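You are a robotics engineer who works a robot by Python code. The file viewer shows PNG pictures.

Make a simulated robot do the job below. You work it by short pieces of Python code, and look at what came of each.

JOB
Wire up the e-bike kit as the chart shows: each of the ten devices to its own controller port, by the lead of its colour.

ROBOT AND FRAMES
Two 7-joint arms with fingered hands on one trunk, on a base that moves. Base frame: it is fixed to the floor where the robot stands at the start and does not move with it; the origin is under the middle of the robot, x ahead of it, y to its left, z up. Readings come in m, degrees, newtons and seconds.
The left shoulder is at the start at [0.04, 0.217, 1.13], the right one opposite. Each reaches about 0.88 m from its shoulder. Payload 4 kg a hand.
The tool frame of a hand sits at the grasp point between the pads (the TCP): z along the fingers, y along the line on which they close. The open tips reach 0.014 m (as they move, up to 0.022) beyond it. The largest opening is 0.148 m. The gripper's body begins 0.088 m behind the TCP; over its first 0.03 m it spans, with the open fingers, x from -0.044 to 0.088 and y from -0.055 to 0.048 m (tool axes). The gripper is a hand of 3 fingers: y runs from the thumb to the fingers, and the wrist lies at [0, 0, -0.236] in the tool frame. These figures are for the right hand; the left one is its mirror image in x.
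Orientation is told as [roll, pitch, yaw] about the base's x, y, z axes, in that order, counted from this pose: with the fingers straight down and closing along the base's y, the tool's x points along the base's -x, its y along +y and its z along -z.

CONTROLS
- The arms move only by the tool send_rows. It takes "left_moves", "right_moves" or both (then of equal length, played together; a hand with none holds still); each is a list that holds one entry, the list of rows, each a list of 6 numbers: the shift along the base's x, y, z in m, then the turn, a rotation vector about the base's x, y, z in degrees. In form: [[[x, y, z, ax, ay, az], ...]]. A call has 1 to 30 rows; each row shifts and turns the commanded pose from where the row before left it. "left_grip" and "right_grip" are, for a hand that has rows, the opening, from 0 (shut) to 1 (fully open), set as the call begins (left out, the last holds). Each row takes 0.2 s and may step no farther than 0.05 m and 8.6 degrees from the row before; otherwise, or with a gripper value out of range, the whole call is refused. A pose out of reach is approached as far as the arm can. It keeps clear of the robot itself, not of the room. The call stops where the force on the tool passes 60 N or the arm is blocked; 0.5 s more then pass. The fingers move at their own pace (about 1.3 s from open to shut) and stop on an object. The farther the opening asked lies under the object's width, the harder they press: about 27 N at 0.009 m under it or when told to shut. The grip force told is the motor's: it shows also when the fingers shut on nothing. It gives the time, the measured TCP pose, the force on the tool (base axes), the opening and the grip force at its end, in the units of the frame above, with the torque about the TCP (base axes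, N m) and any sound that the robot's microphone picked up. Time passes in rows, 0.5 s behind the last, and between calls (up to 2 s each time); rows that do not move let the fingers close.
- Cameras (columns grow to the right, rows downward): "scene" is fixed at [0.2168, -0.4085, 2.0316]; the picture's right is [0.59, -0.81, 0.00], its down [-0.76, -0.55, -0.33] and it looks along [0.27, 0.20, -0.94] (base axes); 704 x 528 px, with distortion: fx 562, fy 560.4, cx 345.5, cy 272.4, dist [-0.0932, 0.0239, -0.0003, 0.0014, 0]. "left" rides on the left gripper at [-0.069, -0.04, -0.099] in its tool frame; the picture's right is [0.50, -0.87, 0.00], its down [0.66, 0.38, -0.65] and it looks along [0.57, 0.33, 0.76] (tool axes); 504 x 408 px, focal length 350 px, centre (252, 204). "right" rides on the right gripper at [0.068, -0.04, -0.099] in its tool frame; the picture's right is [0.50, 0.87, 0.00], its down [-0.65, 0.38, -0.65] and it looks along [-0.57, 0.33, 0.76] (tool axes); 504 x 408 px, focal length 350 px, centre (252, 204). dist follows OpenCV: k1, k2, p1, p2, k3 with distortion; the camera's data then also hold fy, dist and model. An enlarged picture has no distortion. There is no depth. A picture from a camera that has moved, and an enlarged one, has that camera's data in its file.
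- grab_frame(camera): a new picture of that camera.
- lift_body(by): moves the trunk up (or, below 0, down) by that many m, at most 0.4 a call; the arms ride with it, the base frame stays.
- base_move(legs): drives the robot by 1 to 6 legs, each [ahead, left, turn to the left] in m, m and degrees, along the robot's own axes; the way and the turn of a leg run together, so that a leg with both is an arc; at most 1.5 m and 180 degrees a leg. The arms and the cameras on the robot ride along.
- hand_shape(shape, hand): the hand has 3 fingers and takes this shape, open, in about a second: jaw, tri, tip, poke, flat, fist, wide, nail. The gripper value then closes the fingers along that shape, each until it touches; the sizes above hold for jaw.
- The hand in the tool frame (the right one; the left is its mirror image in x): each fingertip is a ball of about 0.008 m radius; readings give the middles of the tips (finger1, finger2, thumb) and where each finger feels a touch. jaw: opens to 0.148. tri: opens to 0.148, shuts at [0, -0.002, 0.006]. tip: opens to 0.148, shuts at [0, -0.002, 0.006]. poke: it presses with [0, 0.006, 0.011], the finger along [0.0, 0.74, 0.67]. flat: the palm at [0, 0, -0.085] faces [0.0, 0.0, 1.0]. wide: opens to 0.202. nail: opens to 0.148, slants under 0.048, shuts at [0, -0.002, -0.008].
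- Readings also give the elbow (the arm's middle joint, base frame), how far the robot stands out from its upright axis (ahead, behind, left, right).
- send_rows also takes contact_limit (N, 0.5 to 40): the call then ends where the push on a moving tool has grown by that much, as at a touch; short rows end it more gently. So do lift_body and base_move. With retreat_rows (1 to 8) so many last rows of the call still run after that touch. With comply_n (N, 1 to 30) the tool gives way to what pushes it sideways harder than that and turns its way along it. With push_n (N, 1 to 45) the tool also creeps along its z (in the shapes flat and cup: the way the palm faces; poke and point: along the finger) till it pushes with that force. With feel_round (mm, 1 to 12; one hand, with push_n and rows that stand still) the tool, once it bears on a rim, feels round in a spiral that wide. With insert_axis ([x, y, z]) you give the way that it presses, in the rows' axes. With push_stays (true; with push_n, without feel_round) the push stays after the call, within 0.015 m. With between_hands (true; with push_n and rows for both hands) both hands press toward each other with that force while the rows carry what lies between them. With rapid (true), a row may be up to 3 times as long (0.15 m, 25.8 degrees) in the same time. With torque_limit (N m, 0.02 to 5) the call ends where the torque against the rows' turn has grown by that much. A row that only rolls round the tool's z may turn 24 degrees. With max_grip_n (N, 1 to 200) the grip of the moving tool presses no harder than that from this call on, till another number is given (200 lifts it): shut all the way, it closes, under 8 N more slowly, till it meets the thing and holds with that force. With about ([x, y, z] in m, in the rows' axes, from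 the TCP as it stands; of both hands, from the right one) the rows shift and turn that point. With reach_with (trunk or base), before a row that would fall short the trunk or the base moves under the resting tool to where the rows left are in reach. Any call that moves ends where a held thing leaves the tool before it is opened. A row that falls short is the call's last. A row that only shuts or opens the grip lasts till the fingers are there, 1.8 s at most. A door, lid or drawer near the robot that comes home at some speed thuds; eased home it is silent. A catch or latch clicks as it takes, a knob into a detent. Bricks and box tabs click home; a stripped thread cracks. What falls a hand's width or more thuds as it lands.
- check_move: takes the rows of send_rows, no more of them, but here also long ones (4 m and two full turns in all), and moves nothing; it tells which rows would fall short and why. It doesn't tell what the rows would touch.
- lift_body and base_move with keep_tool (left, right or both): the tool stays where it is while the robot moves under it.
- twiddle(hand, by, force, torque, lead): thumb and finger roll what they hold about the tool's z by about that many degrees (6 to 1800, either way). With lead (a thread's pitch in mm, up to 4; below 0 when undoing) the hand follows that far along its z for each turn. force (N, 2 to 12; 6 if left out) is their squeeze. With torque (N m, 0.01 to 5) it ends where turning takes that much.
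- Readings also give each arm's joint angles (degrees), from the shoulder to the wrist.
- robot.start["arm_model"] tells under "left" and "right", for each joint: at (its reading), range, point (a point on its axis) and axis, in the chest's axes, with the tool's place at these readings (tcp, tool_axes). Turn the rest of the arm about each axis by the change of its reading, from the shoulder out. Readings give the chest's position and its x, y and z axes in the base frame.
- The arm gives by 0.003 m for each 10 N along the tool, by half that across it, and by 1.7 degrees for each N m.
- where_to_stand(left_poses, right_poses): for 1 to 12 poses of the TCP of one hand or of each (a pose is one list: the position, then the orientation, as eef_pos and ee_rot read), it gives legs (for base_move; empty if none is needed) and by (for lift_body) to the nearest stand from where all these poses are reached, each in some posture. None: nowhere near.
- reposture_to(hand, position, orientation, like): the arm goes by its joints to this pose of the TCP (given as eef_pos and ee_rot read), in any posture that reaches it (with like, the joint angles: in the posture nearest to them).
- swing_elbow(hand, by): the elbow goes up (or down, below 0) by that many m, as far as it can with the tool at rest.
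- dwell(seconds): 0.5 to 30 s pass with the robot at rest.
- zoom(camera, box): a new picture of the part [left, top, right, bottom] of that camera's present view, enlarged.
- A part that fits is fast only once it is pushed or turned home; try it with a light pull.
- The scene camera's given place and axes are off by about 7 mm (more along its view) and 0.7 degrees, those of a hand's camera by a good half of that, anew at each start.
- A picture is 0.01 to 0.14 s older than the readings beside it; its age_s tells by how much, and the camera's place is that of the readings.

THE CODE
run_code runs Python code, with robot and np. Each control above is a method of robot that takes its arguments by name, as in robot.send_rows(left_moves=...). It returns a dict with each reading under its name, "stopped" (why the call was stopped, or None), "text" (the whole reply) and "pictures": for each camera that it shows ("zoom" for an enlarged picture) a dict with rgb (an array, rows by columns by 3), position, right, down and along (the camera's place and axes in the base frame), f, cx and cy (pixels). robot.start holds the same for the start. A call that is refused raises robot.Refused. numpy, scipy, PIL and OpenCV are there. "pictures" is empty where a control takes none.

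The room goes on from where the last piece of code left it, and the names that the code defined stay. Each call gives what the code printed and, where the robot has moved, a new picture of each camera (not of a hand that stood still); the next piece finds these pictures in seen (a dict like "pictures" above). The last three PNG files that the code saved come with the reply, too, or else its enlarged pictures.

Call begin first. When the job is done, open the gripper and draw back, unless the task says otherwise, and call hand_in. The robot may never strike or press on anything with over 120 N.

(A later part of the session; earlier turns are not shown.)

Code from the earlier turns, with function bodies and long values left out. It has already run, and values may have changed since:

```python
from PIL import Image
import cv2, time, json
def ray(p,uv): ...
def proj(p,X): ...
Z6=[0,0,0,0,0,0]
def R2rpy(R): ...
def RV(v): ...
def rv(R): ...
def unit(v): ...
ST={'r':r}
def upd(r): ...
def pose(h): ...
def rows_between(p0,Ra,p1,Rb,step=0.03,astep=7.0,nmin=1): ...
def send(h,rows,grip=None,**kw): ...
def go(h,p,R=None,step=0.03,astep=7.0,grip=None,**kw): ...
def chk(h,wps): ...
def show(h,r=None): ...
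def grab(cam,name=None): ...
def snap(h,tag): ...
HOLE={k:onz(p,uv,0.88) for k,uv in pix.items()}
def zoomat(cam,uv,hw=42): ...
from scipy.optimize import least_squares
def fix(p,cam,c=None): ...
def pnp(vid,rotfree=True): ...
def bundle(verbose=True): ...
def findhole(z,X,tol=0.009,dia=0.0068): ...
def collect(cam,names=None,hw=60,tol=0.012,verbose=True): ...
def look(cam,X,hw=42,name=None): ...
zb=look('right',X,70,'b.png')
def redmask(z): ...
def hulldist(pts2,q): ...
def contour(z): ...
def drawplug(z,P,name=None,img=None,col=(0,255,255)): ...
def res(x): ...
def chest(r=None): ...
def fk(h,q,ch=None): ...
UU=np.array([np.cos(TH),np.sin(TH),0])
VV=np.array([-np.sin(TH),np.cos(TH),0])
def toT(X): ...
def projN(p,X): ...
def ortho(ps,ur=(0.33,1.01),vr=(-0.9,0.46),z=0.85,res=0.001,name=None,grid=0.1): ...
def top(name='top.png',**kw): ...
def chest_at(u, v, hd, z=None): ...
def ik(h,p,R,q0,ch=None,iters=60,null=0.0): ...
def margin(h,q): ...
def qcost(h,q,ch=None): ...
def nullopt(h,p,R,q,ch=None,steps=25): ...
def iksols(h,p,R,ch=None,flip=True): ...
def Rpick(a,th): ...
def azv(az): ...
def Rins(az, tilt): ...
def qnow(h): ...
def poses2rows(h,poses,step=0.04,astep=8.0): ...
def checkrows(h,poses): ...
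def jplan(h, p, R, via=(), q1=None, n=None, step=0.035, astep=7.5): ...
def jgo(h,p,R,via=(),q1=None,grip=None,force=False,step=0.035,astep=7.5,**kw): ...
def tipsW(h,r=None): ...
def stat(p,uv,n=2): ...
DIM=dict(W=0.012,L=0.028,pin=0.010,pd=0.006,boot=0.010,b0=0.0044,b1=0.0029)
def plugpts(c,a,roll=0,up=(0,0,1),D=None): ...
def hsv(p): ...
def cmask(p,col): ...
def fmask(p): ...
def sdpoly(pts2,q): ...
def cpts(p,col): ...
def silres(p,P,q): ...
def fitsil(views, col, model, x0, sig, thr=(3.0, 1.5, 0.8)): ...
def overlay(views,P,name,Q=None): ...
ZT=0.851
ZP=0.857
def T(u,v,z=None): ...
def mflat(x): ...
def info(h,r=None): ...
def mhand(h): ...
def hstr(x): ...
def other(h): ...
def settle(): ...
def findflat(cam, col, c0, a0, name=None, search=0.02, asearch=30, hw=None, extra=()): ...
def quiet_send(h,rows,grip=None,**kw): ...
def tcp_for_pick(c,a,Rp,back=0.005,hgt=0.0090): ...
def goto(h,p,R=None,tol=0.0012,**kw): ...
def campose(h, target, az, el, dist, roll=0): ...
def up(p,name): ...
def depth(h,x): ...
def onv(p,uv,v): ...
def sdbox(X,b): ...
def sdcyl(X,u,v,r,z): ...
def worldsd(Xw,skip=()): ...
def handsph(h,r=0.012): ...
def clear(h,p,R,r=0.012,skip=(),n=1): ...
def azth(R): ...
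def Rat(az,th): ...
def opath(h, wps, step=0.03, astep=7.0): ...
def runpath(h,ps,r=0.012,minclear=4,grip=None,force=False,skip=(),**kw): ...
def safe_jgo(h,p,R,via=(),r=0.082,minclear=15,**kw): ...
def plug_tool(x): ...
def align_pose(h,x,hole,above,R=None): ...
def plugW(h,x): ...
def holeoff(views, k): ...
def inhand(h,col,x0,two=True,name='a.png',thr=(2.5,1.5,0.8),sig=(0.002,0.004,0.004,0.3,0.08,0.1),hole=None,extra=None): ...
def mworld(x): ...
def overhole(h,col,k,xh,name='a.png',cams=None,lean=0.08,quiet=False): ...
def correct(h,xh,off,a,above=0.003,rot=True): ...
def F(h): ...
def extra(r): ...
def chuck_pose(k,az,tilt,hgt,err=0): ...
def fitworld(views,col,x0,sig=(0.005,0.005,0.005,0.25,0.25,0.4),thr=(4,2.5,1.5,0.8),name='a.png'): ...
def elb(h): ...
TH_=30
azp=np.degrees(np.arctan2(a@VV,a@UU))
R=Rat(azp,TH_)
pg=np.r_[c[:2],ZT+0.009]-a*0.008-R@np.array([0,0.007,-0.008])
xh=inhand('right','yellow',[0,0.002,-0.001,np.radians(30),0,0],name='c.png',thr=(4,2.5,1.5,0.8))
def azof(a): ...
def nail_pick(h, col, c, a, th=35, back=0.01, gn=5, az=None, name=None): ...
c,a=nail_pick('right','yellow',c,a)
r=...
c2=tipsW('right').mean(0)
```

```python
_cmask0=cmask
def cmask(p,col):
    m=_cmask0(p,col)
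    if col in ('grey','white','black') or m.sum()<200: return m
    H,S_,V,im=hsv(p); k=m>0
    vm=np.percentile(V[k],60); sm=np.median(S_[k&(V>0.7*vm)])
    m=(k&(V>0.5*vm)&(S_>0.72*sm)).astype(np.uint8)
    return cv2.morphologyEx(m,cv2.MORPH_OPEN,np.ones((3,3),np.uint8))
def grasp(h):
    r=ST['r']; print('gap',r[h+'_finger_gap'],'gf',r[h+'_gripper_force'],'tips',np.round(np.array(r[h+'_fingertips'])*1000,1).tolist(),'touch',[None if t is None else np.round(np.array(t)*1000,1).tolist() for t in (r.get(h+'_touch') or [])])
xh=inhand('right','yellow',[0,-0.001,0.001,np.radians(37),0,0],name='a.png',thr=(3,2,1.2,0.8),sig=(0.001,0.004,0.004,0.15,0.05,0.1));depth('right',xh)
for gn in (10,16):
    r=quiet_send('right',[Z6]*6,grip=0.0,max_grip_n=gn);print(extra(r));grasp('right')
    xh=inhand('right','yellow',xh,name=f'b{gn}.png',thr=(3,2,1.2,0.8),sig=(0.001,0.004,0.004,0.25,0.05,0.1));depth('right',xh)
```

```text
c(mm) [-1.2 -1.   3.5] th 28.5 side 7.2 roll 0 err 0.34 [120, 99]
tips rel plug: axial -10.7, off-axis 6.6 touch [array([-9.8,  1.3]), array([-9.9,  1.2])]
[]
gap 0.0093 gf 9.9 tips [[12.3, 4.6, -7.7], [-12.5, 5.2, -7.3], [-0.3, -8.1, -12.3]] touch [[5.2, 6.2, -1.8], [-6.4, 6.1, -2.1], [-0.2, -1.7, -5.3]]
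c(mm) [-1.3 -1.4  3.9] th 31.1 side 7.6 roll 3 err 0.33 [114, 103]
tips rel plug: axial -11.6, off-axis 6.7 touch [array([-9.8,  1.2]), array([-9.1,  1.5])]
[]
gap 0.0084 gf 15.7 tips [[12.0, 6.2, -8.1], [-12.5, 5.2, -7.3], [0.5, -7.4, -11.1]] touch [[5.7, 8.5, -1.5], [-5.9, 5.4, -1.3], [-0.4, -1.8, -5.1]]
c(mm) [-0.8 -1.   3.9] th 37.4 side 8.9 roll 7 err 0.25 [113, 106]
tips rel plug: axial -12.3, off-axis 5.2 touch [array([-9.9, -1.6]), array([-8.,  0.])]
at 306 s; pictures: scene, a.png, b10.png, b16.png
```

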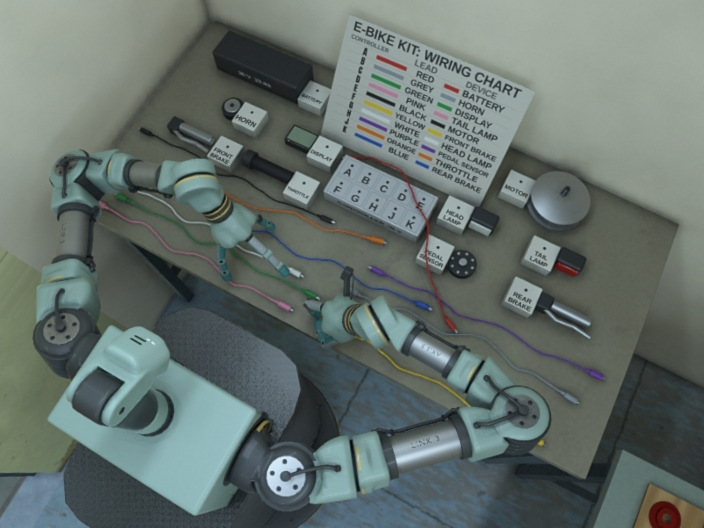

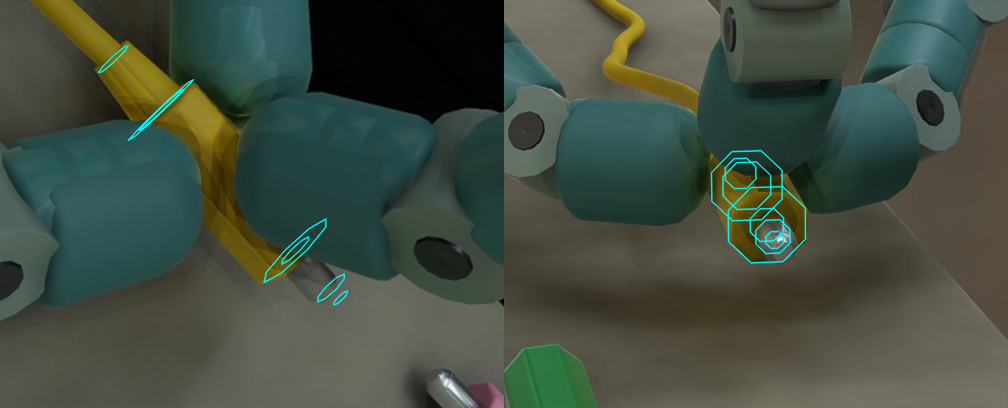

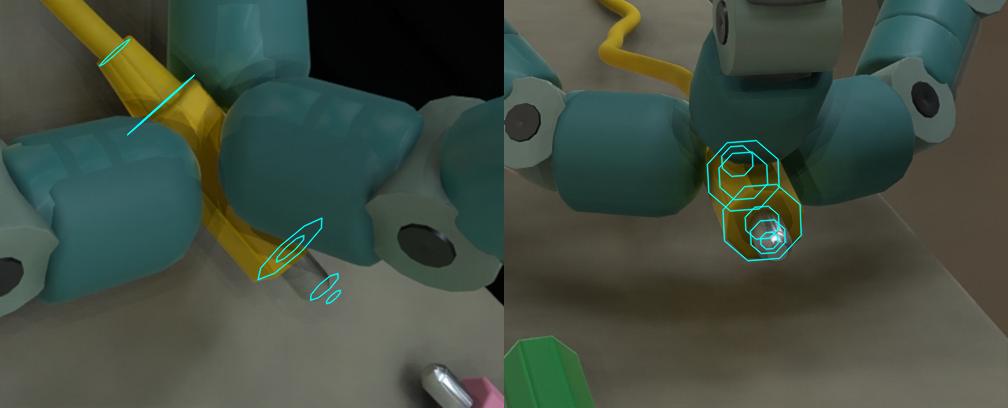

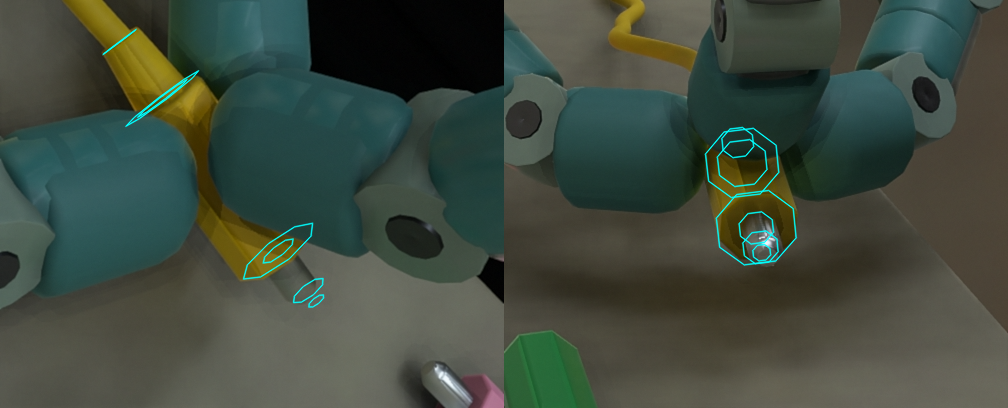

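```python
r=quiet_send('right',[Z6]*8,grip=0.0,max_grip_n=200);print(extra(r));grasp('right')
xh=inhand('right','yellow',xh,name='a.png',thr=(3,2,1.2,0.8),sig=(0.001,0.004,0.004,0.25,0.02,0.1));depth('right',xh)
pr=fix(grab('right','b.png'),'right')
```

```text
[]
gap 0.0085 gf 27.5 tips [[12.0, 6.2, -8.1], [-12.5, 5.2, -7.3], [0.5, -7.4, -11.1]] touch [[4.3, 8.0, -1.5], [-5.9, 5.8, -0.9], [-0.6, -0.9, -6.0]]
c(mm) [-0.8 -1.   3.8] th 37.7 side 8.8 roll 7 err 0.25 [110, 107]
tips rel plug: axial -12.3, off-axis 5.0 touch [array([-10.5,  -1.9]), array([-8.8, -0.2])]
at 309 s; pictures: scene, a.png, b.png
```

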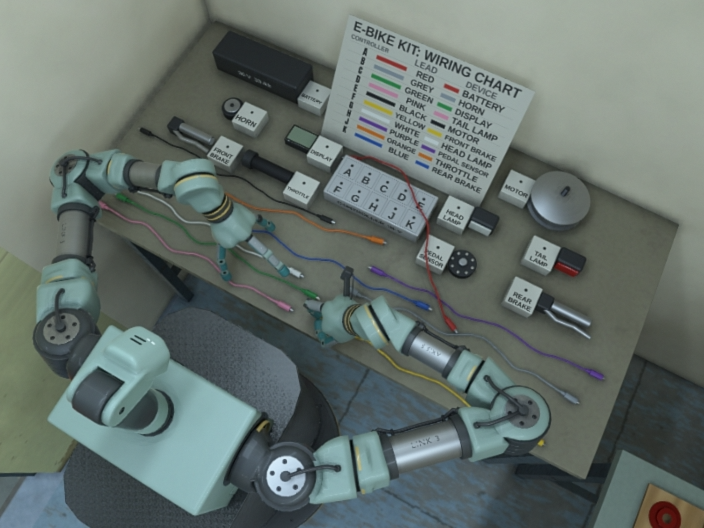

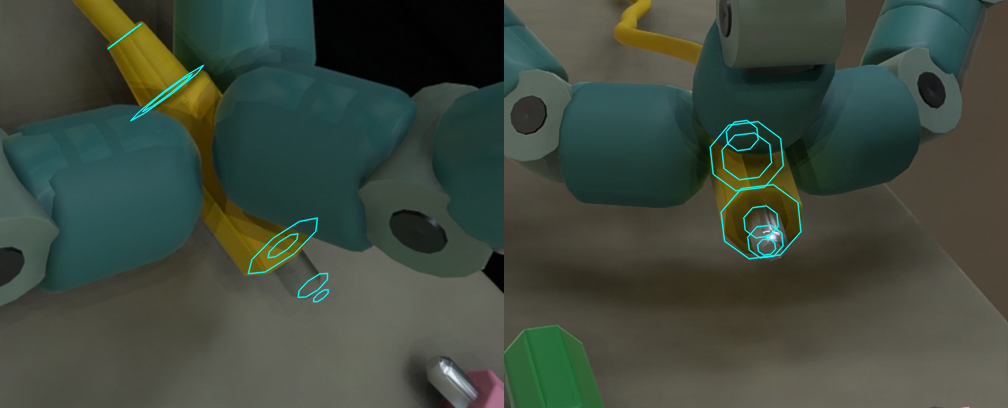

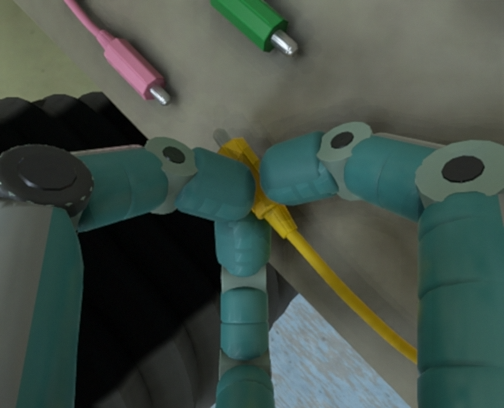

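```python
p,R=pose('right')
for uv in [(173,155),(42,172)]:
    o,d=ray(pr,uv); o=R.T@(o-p); d=R.T@d; print('thumb joint',(o+d*(0.0100-o[0])/d[0])*1000)
print(safe_jgo('left',*campose('left',T(0.53,-0.2,0.89),-90,14,0.32)));show('left');print(elb('left'))
ps=opath('right',[(T(0.44,-0.235,0.91),100,25),(T(0.53,-0.20,0.915),180,-46)],step=0.02)
print(runpath('right',ps));show('right');grasp('right')
xh=inhand('right','yellow',[0,-0.001,0.003,np.radians(44),0,0],name='a.png',thr=(3,2,1.2,0.8),sig=(0.001,0.004,0.004,0.25,0.05,0.1));depth('right',xh)
up(look('left',pose('right')[0],110),'b.png')
```

```text
thumb joint [ 10.     -30.9381 -17.7382]
thumb joint [ 10.     -54.0108 -41.7963]
STOPPED stopped in row 4 (right hand): the held thing left the tool; the commanded pose is now the measured one
False
left pos [0.5261, 0.0629, 0.9307] rot [18.8, 29.5, 133.1] F [1.3, 0.0, 1.0] gap 0.1476 gf 0.3 q [72.1, 49.8, -63.7, 109.4, -105.3, 90.6, 59.8] elb [0.2993, 0.3748, 1.0551]
[0.3485 0.3295 1.0551]
STOPPED stopped in row 1 (right hand): the held thing left the tool; the commanded pose is now the measured one
False
right pos [0.4249, -0.179, 0.8764] rot [-35.1, 0.2, -171.3] F [-0.8, -0.1, 0.4] gap 0.0 gf 26.9 q [91.7, 53.2, -104.6, 137.6, -109.0, 53.1, -22.2] elb [0.4227, -0.5871, 1.1209]
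gap 0.0 gf 26.9 tips [[9.0, -3.1, -10.1], [3.2, 6.0, -12.5], [-0.5, -4.6, -8.6]] touch []
c(mm) [ 0. -1.  3.] th 44.0 side 0.0 roll 0 err nan [0, 0]
tips rel plug: axial -11.7, off-axis 8.6 touch []
at 312 s; pictures: scene, right, left, a.png, b.png
```

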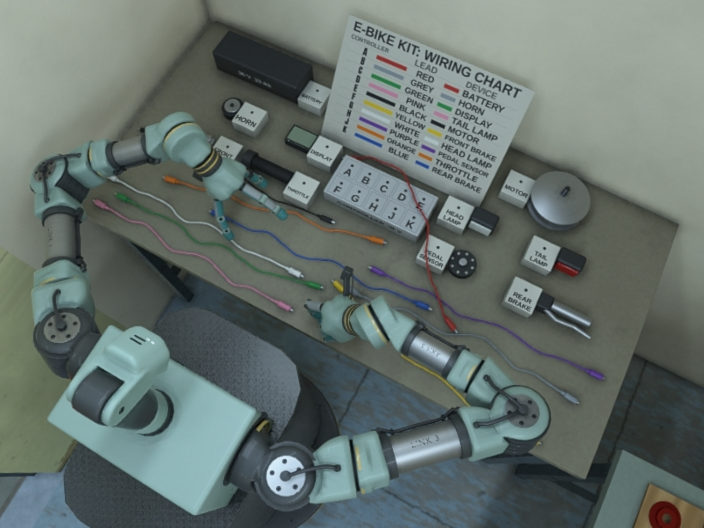

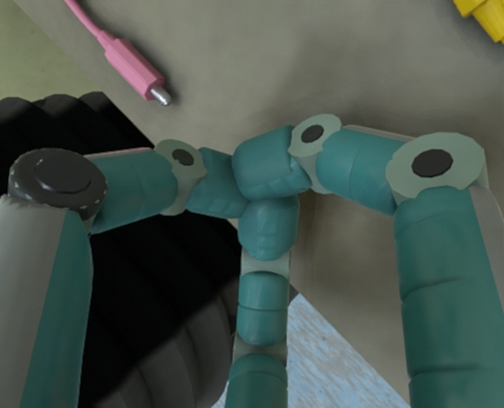

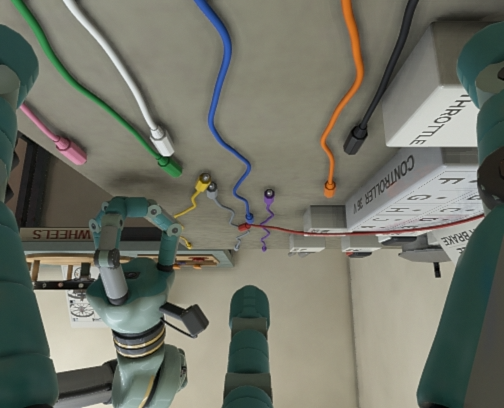

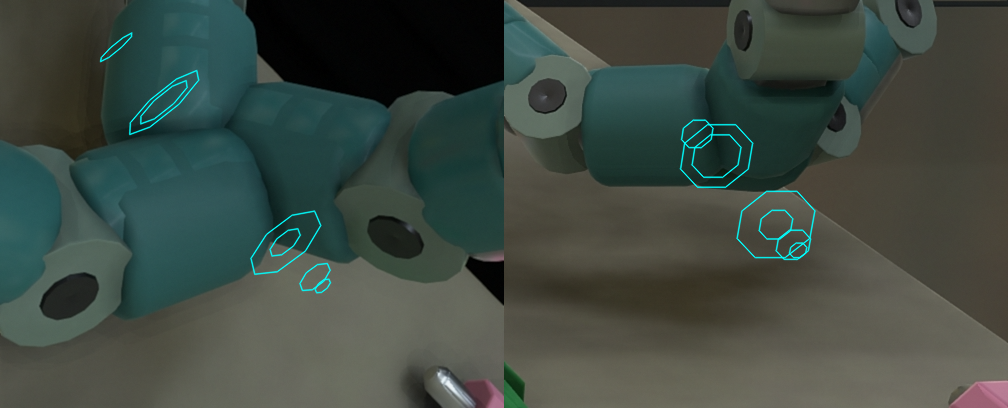

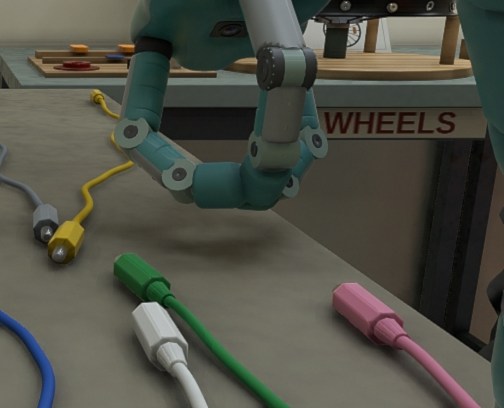

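```python
from scipy.ndimage import map_coordinates, gaussian_filter1d
REF=dict(pink=(198,135,158),green=(57,136,80),yellow=(202,177,46),blue=(47,78,144),purple=(99,63,142),orange=(191,106,37),red=(127,42,38))
def plugness(p,col):
    im=cv2.GaussianBlur(p['rgb'].astype(np.float32),(0,0),0.8); V=im.max(-1)
    if col in REF:
        r_=np.array(REF[col],float); hdir=unit(r_-r_.mean()); n=(r_-r_.mean())@hdir/(r_.max()+25)
        ch=im-im.mean(-1,keepdims=True); al=ch@hdir; pe=np.linalg.norm(ch-al[...,None]*hdir,axis=-1)
        return np.clip((al-0.7*pe)/(V+25)/n,0,1.3)
    return None
def silsamples(p,P,spacing=3.0):
    f=lambda *k: projN(p,np.vstack([P[i] for i in k]))[0]
    body,boot,pin=f('front','back'),f('boot0','boot1'),f('pin0','pin1','tip')
    ax=P['boot1'].mean(0)-P['boot0'].mean(0); cab=projN(p,np.vstack([P['boot1']-ax*0.1,P['boot1']+ax*2]))[0]
    Q=[];N=[]
    for poly,others in ((body,[boot,pin]),(boot,[body,cab])):
        A=poly[cv2.convexHull(poly.astype(np.float32),returnPoints=False)[:,0]]; B=np.roll(A,-1,0); cen=A.mean(0)
        for a_,b_ in zip(A,B):
            L=np.linalg.norm(b_-a_); k=int(L/spacing)
            if k<1: continue
            n=np.array([b_[1]-a_[1],a_[0]-b_[0]])/L
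            if n@(a_-cen)<0: n=-n
            q=a_+(b_-a_)*((np.arange(k)+0.5)/k)[:,None]; ok=np.ones(k,bool)
            for o in others: ok&=sdpoly(o,q)>2.5
            Q.append(q[ok]);N.append(np.tile(n,(ok.sum(),1)))
    return np.vstack(Q),np.vstack(N)
def edgepts(p,P,col,win,cache):
    if 'pl' not in cache:
        cache['pl']=plugness(p,col); cache['f']=fmask(p).astype(np.float32)
        cache['log']=np.log(cv2.GaussianBlur(p['rgb'].astype(np.float32),(0,0),0.8)+12)
    q,n=silsamples(p,P); H,W=cache['f'].shape; w=int(np.ceil(win))+5; s=np.arange(-w,w+1)
    X=q[:,None,:]+n[:,None,:]*s[None,:,None]-0.5; co=[X[...,1],X[...,0]]
    inb=((X[...,0]>1)&(X[...,0]<W-2)&(X[...,1]>1)&(X[...,1]<H-2)).all(1)
    fm=map_coordinates(cache['f'],co,order=0,mode='nearest')
    if cache['pl'] is not None:
        pr=map_coordinates(cache['pl'],co,order=1,mode='nearest'); g=-gaussian_filter1d(pr,1.2,axis=1,order=1); thr=0.045
    else:
        prs=[map_coordinates(cache['log'][...,c],co,order=1,mode='nearest') for c in range(3)]
        d=[gaussian_filter1d(x,1.2,axis=1,order=1) for x in prs]; lum=sum(d)/3; br=d[2]-d[0]
        g={'black':lum-1.0*br,'white':-lum*0.8-2*br,'grey':np.abs(lum)*0.4-3*br}[col] if not cache.get('generic') else np.sqrt(lum**2+9*br**2)
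        thr=0.02; pr=None
    gw=g*np.exp(-0.5*(s/(win*1.2))**2)*(np.abs(s)<=win); i=gw.argmax(1); k=np.arange(len(q))
    gm,g0,gp=g[k,i-1],g[k,i],g[k,i+1]; ok=inb&(g0>thr)&(g0>=gm)&(g0>=gp)
    ok&=(fm[k,np.clip(i+4,0,2*w)]+fm[k,np.clip(i+2,0,2*w)]+fm[k,np.clip(i-3,0,2*w)])==0
    if pr is not None: ok&=(pr[k,np.clip(i-3,0,2*w)]>0.45)&(pr[k,np.clip(i+4,0,2*w)]<0.7)
    sub=np.clip(0.5*(gm-gp)/np.minimum(gm-2*g0+gp,-1e-6),-0.5,0.5)
    return (q+n*(s[i]+sub)[:,None])[ok]
def fitedge(views,col,model,x0,sig,wins=(2.5,2,1.5,1.0,0.6),xs=None,generic=False,pw=3):
    x0=np.array(x0,float); x=x0.copy() if xs is None else np.array(xs,float); sig=np.array(sig); caches=[{'generic':generic} for _ in views]
    for wmm in wins:
        m_=model(x); P=plugpts(*m_); sc=[p['f']/((m_[0]-p['position'])@p['along'])/1000 for p in views]
        Q=[edgepts(p,P,col,max(2.5,wmm*s),ca) for p,s,ca in zip(views,sc,caches)]
        def res(d):
            xx=x0+d*sig; P=plugpts(*model(xx))
            e=np.concatenate([(silres(p,P,q)-0.5)/s/0.2 for p,q,s in zip(views,Q,sc) if len(q)]+[np.zeros(1)])
            return np.r_[np.sign(e)*np.sqrt(2*np.log1p(e*e/2)),d*pw]
        so=least_squares(res,(x-x0)/sig,max_nfev=25,diff_step=None,x_scale=1.0); x=x0+so.x*sig
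    P=plugpts(*model(x)); e=np.concatenate([(silres(p,P,q)-0.5)/s for p,q,s in zip(views,Q,sc) if len(q)]+[np.zeros(1)])
    return x,float(np.abs(e).mean()),[len(q) for q in Q],Q
def ovl(views,P,name,Q=None):
    ims=[]
    for i,p in enumerate(views):
        im=drawplug(p,P)
        if Q is not None:
            for q in Q[i]: im[int(q[1]),int(q[0])]=(255,0,255)
        if im.shape[1]!=504: im=cv2.resize(im,(544,408))
        else: im=im[::-1,::-1]
        ims.append(im)
    Image.fromarray(np.ascontiguousarray(np.hstack(ims))).save(name)
send('left',[[0,0,0.025,0,0,0]]*2);send('right',[[0,0,0.025,0,0,0]]*2,grip=0.6);settle()
vs=[]
cy,ay=findflat('right','yellow',T(0.475,-0.24,ZP),VV,None,search=0.025)[:2]
vs=[look('right',cy,60),look('left',cy,42)]
def m(x):
    D=dict(DIM,W=x[4],L=x[5],b0=x[6],b1=x[7],boot=x[8]); return x[:3],np.array([np.cos(x[3]),np.sin(x[3]),0]),0,(0,0,1),D
x,e,n,Q=fitedge([zb],'red',m,[0.4728,-0.2291,0.857,1.71,0.012,0.028,0.0044,0.0029,0.01],[0.01,0.01,0.0001,0.2,0.003,0.003,0.002,0.002,0.002]);print(x*1000,e,n)
ovl([zb],plugpts(*m(x)),'a.png',Q)
x,e,n,Q=fitedge(vs[:1],'yellow',m,np.r_[cy,np.arctan2(ay[1],ay[0]),0.012,0.028,0.0044,0.0029,0.01],[0.01,0.01,0.0001,0.2,0.003,0.003,0.002,0.002,0.002]);print(x*1000,e,n)
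ovl(vs[:1],plugpts(*m(x)),'b.png',Q)
```

```text
yellow score 18/30 T [ 0.4799 -0.2388] ang 72.5 err 0.09 [89] moved [4.7 1.9]
[ 472.9464 -229.1054  856.9999 1707.9047   11.9594   27.5367    4.2568    3.0074   10.0134] 0.015908414097149135 [171]
[ 508.4356 -169.9064  857.     1407.248    12.0834   28.0124    4.3538    3.1072   10.0258] 0.0284141826305441 [129]
at 315 s; pictures: scene, right, left, a.png, b.png
```

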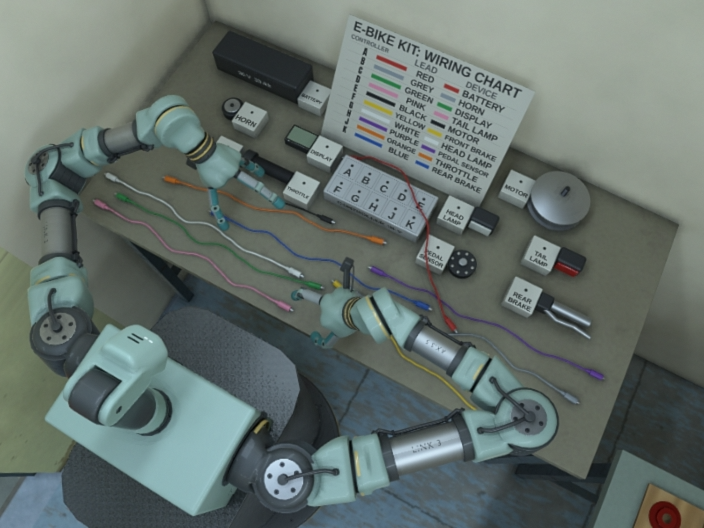

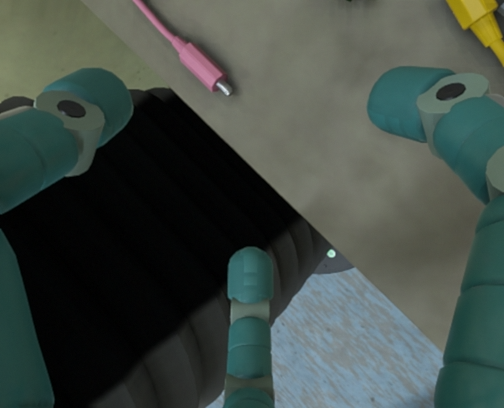

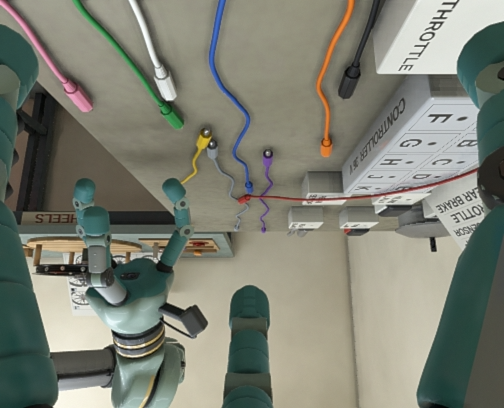

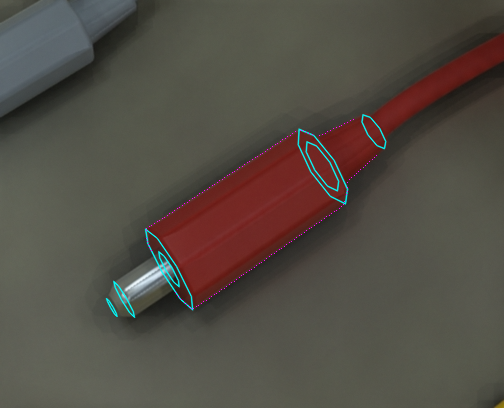

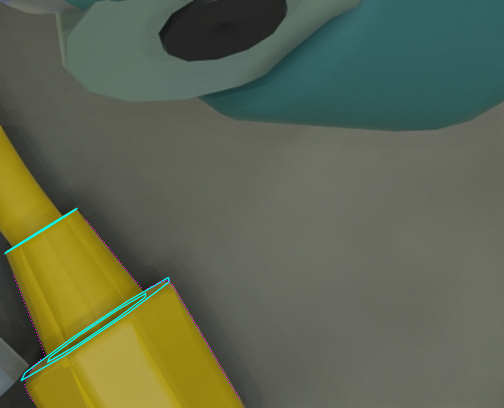

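```python
DIM.update(W=0.012,L=0.0276,b0=0.0043,b1=0.00305,boot=0.010,pin=0.0097)
SHAPE={'left':'jaw','right':'nail'}
def handsph(h,r=0.012):
    sx=1 if h=='right' else -1; out=[];nm=[]; nail=ST['r'][h+'_shape']=='nail' and r<0.034
    for f,an in (('f1',30),('f2',150),('th',270)):
        d=np.array([np.cos(np.radians(an)),np.sin(np.radians(an)),0]); rr=r
        if nail and f=='th' and r<0.016: rr=0.008
        k=rr-0.012
        if nail: J=[(rr,-0.008,0.0088),(rr+0.0235,-0.016,0.0103),(0.056+k*0.6,-0.042,0.0115),(0.040,-0.088,0.012)]
        else: J=[(rr,0.006,0.0085),(0.030+k*0.85,-0.011,0.0105),(0.044+k*0.55,-0.040,0.0115),(0.038,-0.085,0.012)]
        for i,(a_,b_) in enumerate(zip(J[:-1],J[1:])):
            for t in (0,0.5):
                v=np.array(a_)*(1-t)+np.array(b_)*t; out.append(np.r_[d*v[0]+[0,0,v[1]],v[2]]);nm.append(f+'_'+str(i+t))
    for n_,s in dict(body=(0,0,-0.125,0.05),body2=(0,0,-0.175,0.045),wrist=(0,0,-0.236,0.062),cam=(0.076*sx,-0.044,-0.110,0.022),stalk=(0.055*sx,-0.032,-0.135,0.012)).items(): out.append(s);nm.append(n_)
    return np.array(out),nm
def armsph(h,q,ch=None):
    p,R,pts,ax=fk(h,q,ch); sh,el,wr=pts[1],pts[3],p-0.236*R[:,2]
    return np.array([np.r_[sh+(el-sh)*t,0.065] for t in (0.3,0.6)]+[np.r_[el,0.078]]+[np.r_[el+(wr-el)*t,0.055] for t in (0.33,0.66)]+[np.r_[wr+(pts[5]-wr),0.065]])
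def armclear(h,q,ch=None):
    Sp=armsph(h,q,ch); D=worldsd(Sp[:,:3]); return min((round(float((d-Sp[:,3]).min())*1000),k,int((d-Sp[:,3]).argmin())) for k,d in D.items())
def allsph(h,q=None,r=None):
    q=qnow(h) if q is None else q; p,R,_,_=fk(h,q); r=r or ST['r'][h+'_finger_gap']/2+0.008
    Sp,_=handsph(h,r); return np.vstack([np.c_[Sp[:,:3]@R.T+p,Sp[:,3]],armsph(h,q)])
def mutual(A,B): return float((np.linalg.norm(A[:,None,:3]-B[None,:,:3],axis=2)-A[:,None,3]-B[None,:,3]).min())
def rnow(h): return ST['r'][h+'_finger_gap']/2+0.008
def repost(h,p,R,q1,minclear=25):
    q0=qnow(h); worst=(999,); B=allsph(other(h)); mu=9
    for s in np.linspace(0,1,30):
        q=q0+(q1-q0)*s; pp,RR,_,_=fk(h,q); worst=min(worst,clear(h,pp,RR,rnow(h))[0],armclear(h,q)); mu=min(mu,mutual(allsph(h,q),B))
    if worst[0]<minclear or mu<0.01: print('REPOST REFUSED',worst,mu); return False
    try: r=upd(robot.reposture_to(hand=h,position=[float(v) for v in p],orientation=[float(v) for v in R2rpy(R)],like=[float(v) for v in q1]))
    except robot.Refused as e: print('refused',e); return False
    if r['stopped']: print('STOPPED',r['stopped']); return False
    settle(); return True
def basenow():
    x,y,hd=ST['r']['robot x, y, heading']; t=toT([x,y,0]); return t[0],t[1],hd-8.0
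def stand(u,v,hd=0):
    x,y,h0=ST['r']['robot x, y, heading']; d=T(u,v,0)-[x,y,0]; c_,s_=np.cos(np.radians(h0)),np.sin(np.radians(h0))
    legs=[]; tr=[float(d[0]*c_+d[1]*s_),float(-d[0]*s_+d[1]*c_),0.0]; dh=float(hd+8-h0)
    if np.hypot(*tr[:2])>0.004: legs.append(tr)
    if abs(dh)>0.8: legs.append([0.0,0.0,dh])
    if legs:
        r=upd(robot.base_move(legs=legs))
        if r['stopped']: print('BASE STOPPED',r['stopped'])
    settle(); print('base',np.round(basenow(),3))
def simpath(h,q,poses,ch=None):
    # follows the poses from q, drifting to the best elbow; gives least joint margin and last q
    ch=ch or chest(); worst=99; ac=(999,)
    for p,R in poses:
        q,ok=ik(h,p,R,q,ch,25)
        if not ok: return -1,q,ac
        _,q=nullopt(h,p,R,q,ch,steps=1); worst=min(worst,margin(h,q).min()); ac=min(ac,armclear(h,q,ch))
    return round(worst,1),q,ac
def opath0(p0,a0,t0,wps,step=0.04,astep=10):
    out=[]
    for p,a1,t1 in wps:
        n=int(max(1,np.ceil(np.linalg.norm(p-p0)/step),np.ceil(np.hypot(a1-a0,t1-t0)/astep)))
        for s in np.arange(1,n+1)/n: out.append((p0+(p-p0)*s,Rat(a0+(a1-a0)*s,t0+(t1-t0)*s)))
        p0,a0,t0=p,a1,t1
    return out
print(runpath('right',opath('right',[(T(0.50,-0.45,1.06),110,10)]),r=0.05));show('right')
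go('left',T(0.52,-0.02,1.06));show('left');print(azth(pose('left')[1]))
stand(0.075,-0.30)
ch=chest()
pk=T(0.517,-0.495,0.875)
for c_,q in iksols('left',pk,Rat(235,35)):
    print(c_,q.round(0),simpath('left',q,opath0(pk,235,35,[(T(0.6,-0.3,1.1),235,45),(T(0.68,-0.2,1.38),235,70),(T(0.5,-0.3,1.38),250,70),(T(0.6,-0.15,1.05),220,10),(HOLE['A']+[0,0,0.03],180,-35)])))
```

```text
True
right pos [0.5593, -0.3782, 1.0598] rot [-10.3, 0.2, -151.9] F [0.28, 0.0, -0.02] gap 0.0889 gf 0.0 q [127.2, 55.9, -112.6, 100.6, -95.5, 111.2, -104.5] elb [0.3731, -0.6044, 1.2589]
left pos [0.5169, 0.0524, 1.0603] rot [18.7, 29.6, 133.2] F [0.1, 0.1, 0.4] gap 0.1476 gf 0.1 q [87.0, 46.9, -60.4, 107.6, -100.4, 102.9, 63.0] elb [0.3224, 0.3622, 1.1286]
(np.float64(35.19999999999999), np.float64(-21.270216467560292))
base [ 0.075 -0.304 -0.6  ]
8.0 [ 84.  -2. -93.  68. 138. -79. 141.] (-1, array([  90.0382,   12.022 ,  -54.067 ,   53.4822,  164.    , -139.7967,  165.2099]), (142, 'ctrl', 5))
8.0 [ 83.  -2. -91.  68. -88.  80. -84.] (-1, array([ 111.4917,    3.8218, -116.9045,   11.7826,  -82.8534,  164.    , -171.7203]), (142, 'ctrl', 5))
599.0 [  52.  -21.  -26.   68.  164.  153. -132.] (-1, array([  58.4809,  -14.679 ,  -24.7341,   70.9546,  164.    ,  164.    , -139.1122]), (25, 'table', 2))
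at 321 s; pictures: scene, right, left
```

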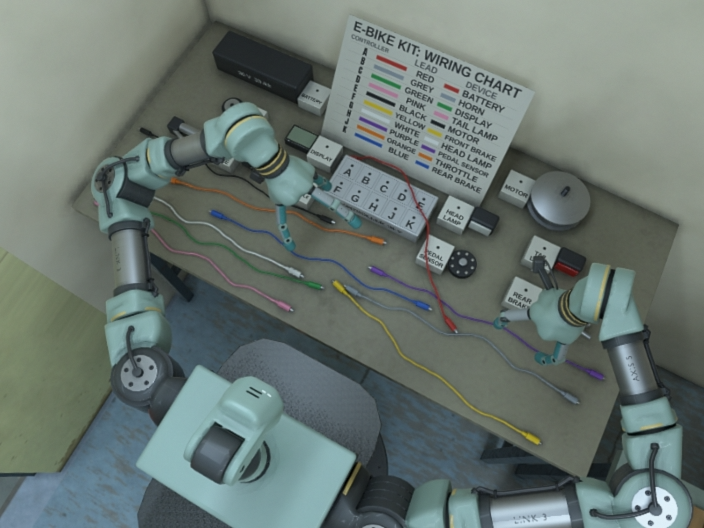

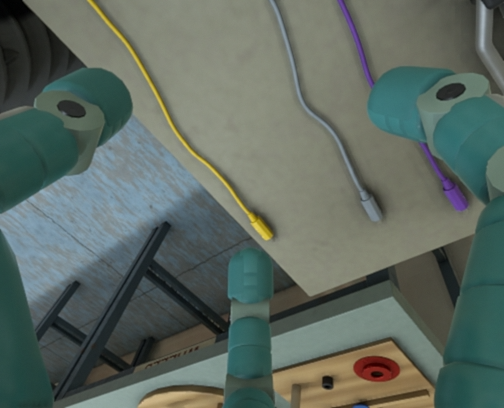

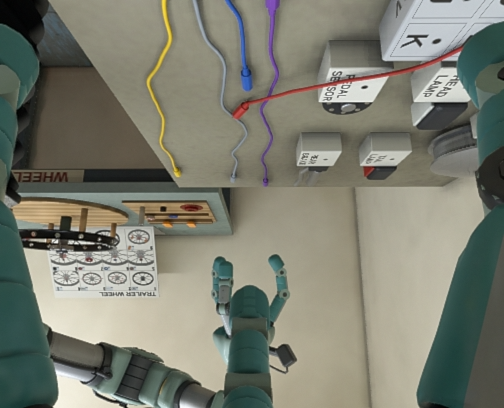

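```python
for c_,q in iksols('left',pk,Rat(235,35))[:2]:
  for azt in (290,320):
    print(c_,q.round(0),azt,simpath('left',q,opath0(pk,235,35,[(T(0.62,-0.33,1.05),260,45),(T(0.70,-0.24,1.2),azt,70),(T(0.76,-0.18,1.43),azt,85),(T(0.52,-0.35,1.43),azt,85),(T(0.52,-0.2,1.15),270,45),(T(0.65,-0.14,1.0),200,-15),(HOLE['A']+[0,0,0.03],180,-35)])))
print(qnow('left'))
```

```text
8.0 [ 84.  -2. -93.  68. 138. -79. 141.] 290 (-1, array([ 117.8818,   12.6005,  -41.2739,    4.9189,  148.4956, -101.5271,  153.6453]), (139, 'ctrl', 5))
8.0 [ 84.  -2. -93.  68. 138. -79. 141.] 320 (-1, array([ 145.7577,   25.887 , -147.    ,  105.3626,  144.5806,    9.3622,  168.0044]), (139, 'ctrl', 5))
8.0 [ 83.  -2. -91.  68. -88.  80. -84.] 290 (-1, array([119.0947,  13.6463, -65.2211,   5.1628, -68.8056,  98.8259, -88.8377]), (139, 'ctrl', 5))
8.0 [ 83.  -2. -91.  68. -88.  80. -84.] 320 (np.float64(24.3), array([ 103.7701,   30.8441, -115.3189,   91.4403, -131.2145,   66.104 , -125.6032]), (139, 'ctrl', 5))
[  86.9   47.   -60.4  107.7 -100.4  102.8   63. ]
at 321 s; pictures: none, as the robot has not moved
```

```python
def runpath(h,ps,r=None,minclear=4,grip=None,force=False,skip=(),minmut=0.012,**kw):
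    r=r or max(rnow(h),0.008+0.074*(grip or 0))
    cl=min(clear(h,p,R,r,skip)[0] for p,R in ps); ok,txt=checkrows(h,ps)
    B=allsph(other(h)); Sp,_=handsph(h,r); mu=min(mutual(np.c_[Sp[:,:3]@R.T+p,Sp[:,3]],B) for p,R in ps)
    if cl[0]<minclear or not ok or mu<minmut:
        print('PATH REFUSED',cl,'mutual',round(mu,3),txt)
        if not force: return False
    rr=send(h,poses2rows(h,ps,0.048,8.5),grip,**kw)
    if rr['stopped']: return False
    ex=extra(rr)
    if ex: print(ex)
    settle(); pp,RR=pose(h); p,R=ps[-1]
    if np.linalg.norm(pp-p)>0.006 or np.linalg.norm(rv(RR@R.T))>1.5: print('path end off',pp-p,rv(RR@R.T)); return False
    return True
def opath(h,wps,step=0.03,astep=7.0):
    # wps: (position, az, th); the present az is unwrapped to within 180 of the first waypoint
    p0,Ra=pose(h); a0,t0=azth(Ra); dres=rv(Ra@Rat(a0,t0).T); a0+=360*np.round((wps[0][1]-a0)/360); out=[]
    for i,(p,a1,t1) in enumerate(wps):
        n=int(max(1,np.ceil(np.linalg.norm(p-p0)/step),np.ceil((np.hypot(a1-a0,t1-t0)+np.linalg.norm(dres))/astep)))
        for s in np.arange(1,n+1)/n: out.append((p0+(p-p0)*s,RV(dres*(1-s))@Rat(a0+(a1-a0)*s,t0+(t1-t0)*s)))
        p0,a0,t0,dres=p,a1,t1,np.zeros(3)
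    return out
def findflat(cam,col,c0,a0,name=None,search=0.02,asearch=30,hw=None,free=False):
    p0=fix(grab(cam),cam); d=(c0-p0['position'])@p0['along']
    hw=hw or max(42 if cam!='scene' else 58,min(150,(0.030+search*0.7)*p0['f']/d))
    z=fix(zoomat(cam,proj(p0,c0),hw),cam); m=cmask(z,col).astype(np.float32); f=fmask(z)
    sc=cv2.GaussianBlur(np.where(m>0,1.0,np.where(f>0,0.25,0)).astype(np.float32),(0,0),1.5)
    an0=np.arctan2(a0[1],a0[0]); best=None; H,W=m.shape
    loc=[(s,t,1) for s in np.arange(-0.012,0.0121,0.003) for t in (-0.004,0,0.004)]+[(s,0,1) for s in (-0.017,-0.02,-0.023)]
    loc+=[(s,t,-0.6) for s in np.arange(-0.012,0.0121,0.004) for t in (-0.010,0.010)]+[(0.019,t,-1) for t in (-0.005,0,0.005)]+[(s,t,-1) for s in (-0.019,-0.023) for t in (-0.0065,0.0065)]
    loc=np.array(loc); g=np.arange(-search,search+1e-6,0.001); G=np.stack(np.meshgrid(g,g),-1).reshape(-1,2)+c0[:2]
    for an in an0+np.radians(np.arange(-asearch,asearch+1,4)):
        off=loc[:,:1]*[np.cos(an),np.sin(an)]+loc[:,1:2]*[-np.sin(an),np.cos(an)]
        X=np.concatenate([G[:,None,:]+off[None],np.full((len(G),len(loc),1),ZP)],-1)
        uv=projN(z,X)[0].astype(int); ok=(uv[...,0]>=0)&(uv[...,0]<W)&(uv[...,1]>=0)&(uv[...,1]<H)
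        v=np.where(ok,sc[np.clip(uv[...,1],0,H-1),np.clip(uv[...,0],0,W-1)],0.25)@loc[:,2]
        i=v.argmax()
        if best is None or v[i]>best[0]: best=(v[i],np.r_[G[i],an])
    def mf(x):
        # the plug may be pitched (rear up) and rolled
        pit=x[3]; a=np.array([np.cos(x[2])*np.cos(pit),np.sin(x[2])*np.cos(pit),-np.sin(pit)])
        return np.r_[x[:2],ZP+0.0138*abs(np.sin(pit))+0.0005*np.sin(4*x[4])**2],a,np.degrees(x[4]),(0,0,1),None
    x,e,n,Q=fitedge([z],col,mf,np.r_[best[1],0,0],[0.006,0.006,0.2,0.15 if free else 0.004,0.3],wins=(2,1.5,1.0,0.6))
    c,a,ro=mf(x)[:3]
    print(col,'score %.0f/30'%best[0],'T',toT(c)[:2],'ang %.1f pitch %.1f roll %.0f'%((np.degrees(x[2])-8),np.degrees(x[3]),ro),'err %.2f'%e,n,'moved',np.round((c-c0)[:2]*1000,1))
    if name: ovl([z],plugpts(c,a,ro),name,Q)
    ST['pitch']=x[3]
    return c,unit([a[0],a[1],0]),best[0],e,n[0]
upd(robot.hand_shape(shape='nail',hand='left'))
c,a=T(0.517,-0.493,ZP),azv(-125)
c,a=findflat('scene','red',c,a,None,search=0.012)[:2]
def pickpose(c,a,th,back,az=None):
    R=Rat(azof(a) if az is None else az,th); return np.r_[c[:2],ZT+0.009]-a*back-R@np.array([0,0.007,-0.008]),R
print(runpath('right',opath('right',[(T(0.50,-0.72,1.08),100,15)])));show('right')
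pg,R=pickpose(c,a,35,0.010)
print(runpath('left',opath('left',[(T(0.52,-0.33,1.0),-70,10),(pg+[0,0,0.05],azof(a),35),(pg+[0,0,0.022],azof(a),35)]),grip=0.28));show('left')
c,a=findflat('left','red',c,a,'a.png',search=0.008,asearch=16,free=True)[:2]
```

```text
red score 30/30 T [ 0.5167 -0.4925] ang -117.3 pitch 0.0 roll 4 err 0.02 [68] moved [-0.4  0.4]
True
right pos [0.5945, -0.6468, 1.0809] rot [-15.0, 0.0, -162.0] F [0.07, 0.06, 0.13] gap 0.0889 gf 0.1 q [135.0, 65.9, -119.3, 88.7, -101.5, 124.1, -120.8] elb [0.3556, -0.8006, 1.2425]
PATH REFUSED (-8.4, 'table', 'f1_0') mutual 0.152 every row is in reach
False
left pos [0.5534, -0.1046, 1.0596] rot [18.8, 29.6, 132.9] F [0.12, 0.17, 0.24] gap 0.1476 gf 0.0 q [86.9, 47.0, -60.4, 107.7, -100.4, 102.8, 63.0] elb [0.3602, 0.2126, 1.1272]
red score 29/30 T [ 0.5168 -0.4907] ang -116.5 pitch 0.8 roll -11 err 0.03 [68] moved [-0.2  1.8]
at 324 s; pictures: scene, right, a.png
```

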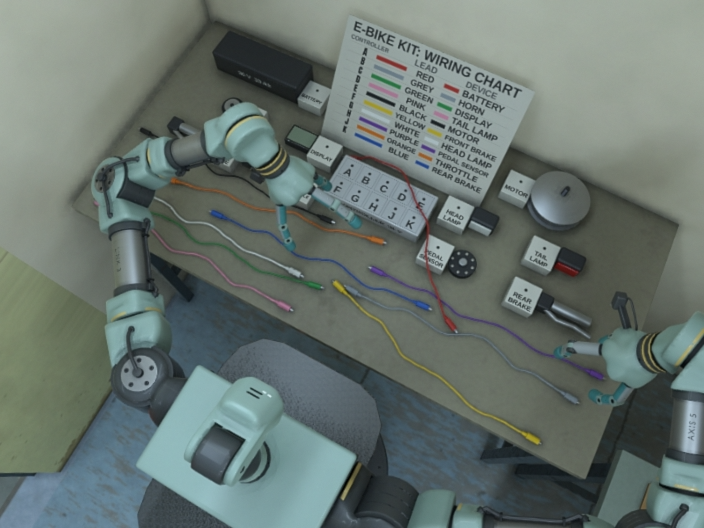

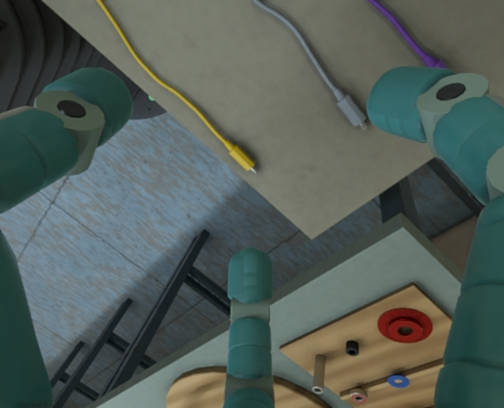

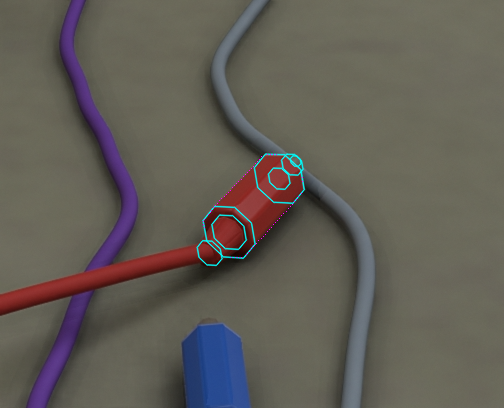

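```python
quiet_send('left',[Z6]*5,grip=0.28)
pg,R=pickpose(c,a,35,0.010)
print(runpath('left',opath('left',[(T(0.52,-0.33,1.0),-70,10),(pg+[0,0,0.05],azof(a),35),(pg+[0,0,0.022],azof(a),35)])));show('left')
c,a=findflat('left','red',c,a,'a.png',search=0.008,asearch=16,free=True)[:2]
```

```text
True
left pos [0.5804, -0.4151, 0.8798] rot [-35.2, 0.0, -18.7] F [0.22, -0.39, 0.5] gap 0.039 gf 0.0 q [80.0, 2.2, -84.5, 77.8, -99.0, 79.0, -68.2] elb [0.4872, -0.0411, 1.0682]
red score 30/30 T [ 0.5177 -0.4922] ang -117.6 pitch 0.0 roll 0 err 0.04 [161] moved [ 1.2 -1.3]
at 334 s; pictures: scene, left, a.png
```

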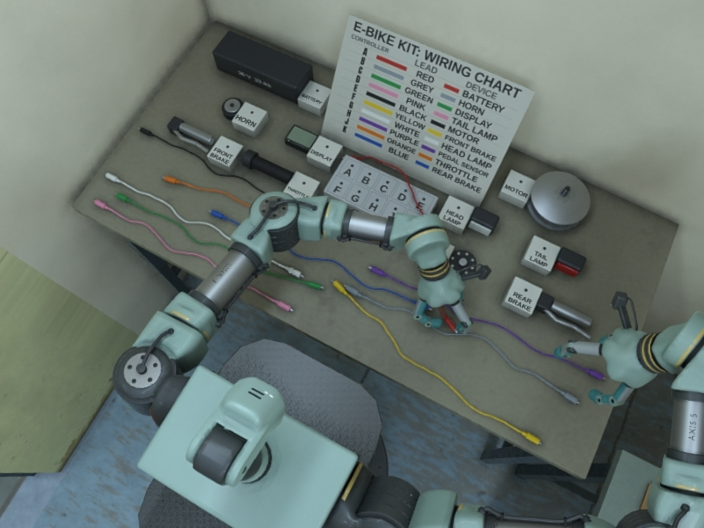

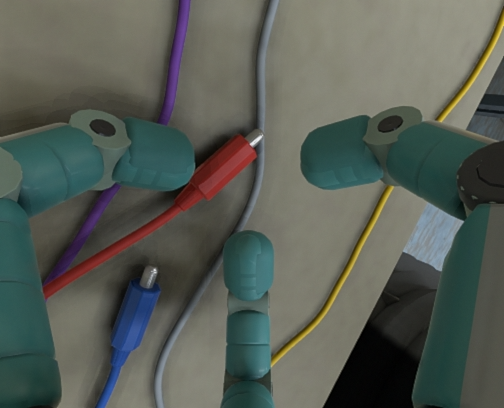

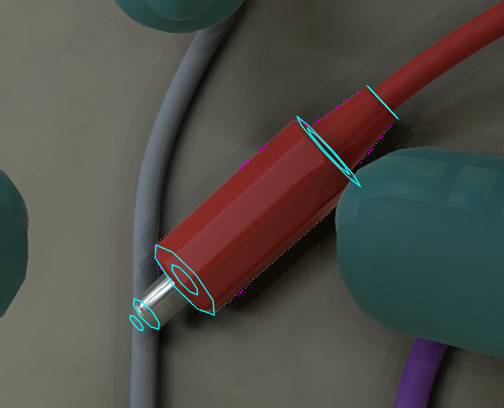

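```python
def pick_down(h,c,a,th=35,back=0.010,gn=5,op=0.145):
    pg,R=pickpose(c,a,th,back)
    go(h,pg+[0,0,0.015],R,grip=op);settle()
    pp,_=pose(h)
    r=quiet_send(h,[[0,0,-0.003,0,0,0]]*3+[[0,0,-0.001,0,0,0]]*12,contact_limit=2.5)
    print('down',bool(r['stopped']),'tips z',np.round((tipsW(h)[:,2]-ZT)*1000,1),'xy off',np.round((pose(h)[0]-pg)[:2]*1000,1),r.get(h+'_touch'))
def pick_shut(h,gn=5):
    r=quiet_send(h,[Z6]*9,grip=0.0,max_grip_n=gn,push_n=3,insert_axis=[0,0,-1])
    print('shut',extra(r),'tips z',np.round((tipsW(h)[:,2]-ZT)*1000,1));grasp(h)
def inhand(h,col,x0,two=False,name='a.png',sig=(0.001,0.004,0.004,0.25,0.04,0.2),wins=(3,2.5,2,1.5,1.0,0.6),multi=True):
    settle(); m=mhand(h); x0=np.array(x0,float); x0[0]=np.array(ST['r'][h+'_fingertips'])[:2,0].mean(); c,a=m(x0)[:2]
    vs=[look(h,c,105)]
    if two:
        o=other(h); po=fix(grab(o),o); d=(c-po['position'])@po['along']
        vs.append(look(o,c,max(36,min(90,0.04*350/d))))
    best=None
    for dth,ds in ([(0,0),(10,0),(-10,0),(0,0.004),(0,-0.004)] if multi else [(0,0)]):
        xs=x0.copy(); at=plug_tool(x0)[1]; piv=x0[:3]-at*0.01; xs[3]+=np.radians(dth); xs[:3]=piv+plug_tool(xs)[1]*(0.01+ds)
        x,e,n,Q=fitedge(vs,col,m,x0,sig,wins,xs=xs); sc=sum(n)*np.exp(-e/0.25)
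        if best is None or sc>best[0]: best=(sc,x,e,n,Q)
    _,x,e,n,Q=best; print(hstr(x),'err',round(e,2),n)
    if name: ovl(vs,plugpts(*m(x)),name,Q)
    return x
pick_down('left',c,a);pick_shut('left')
r=quiet_send('left',[[0,0,0.002,0,0,0]]*6+[Z6]*2);print(extra(r));grasp('left')
xh=inhand('left','red',[0,-0.001,0.002,np.radians(38),0,0]);depth('left',xh)
```

```text
down True tips z [11.4 12.3 27. ] xy off [-1.3 -0.2] None
shut [] tips z [13.1 13.  21.5]
gap 0.0063 gf 5.3 tips [[-12.9, 5.5, -8.5], [13.4, 4.5, -7.5], [0.3, -5.9, -10.7]] touch [[-7.3, 5.8, -1.3], [6.1, 6.2, 0.3], [-0.2, -0.5, -2.5]]
[]
gap 0.006 gf 5.3 tips [[-12.9, 5.5, -8.5], [13.4, 4.5, -7.5], [0.3, -5.9, -10.7]] touch [[-6.8, 5.6, -0.1], [5.9, 5.2, -0.1], [0.5, -1.1, -3.0]]
c(mm) [-0.7  1.6  5.5] th 30.9 side 1.2 roll -4 err 0.05 [61]
tips rel plug: axial -9.9, off-axis 9.8 touch [array([-6.7,  1.8]), array([-6.2,  2.7])]
at 344 s; pictures: scene, left, a.png
```

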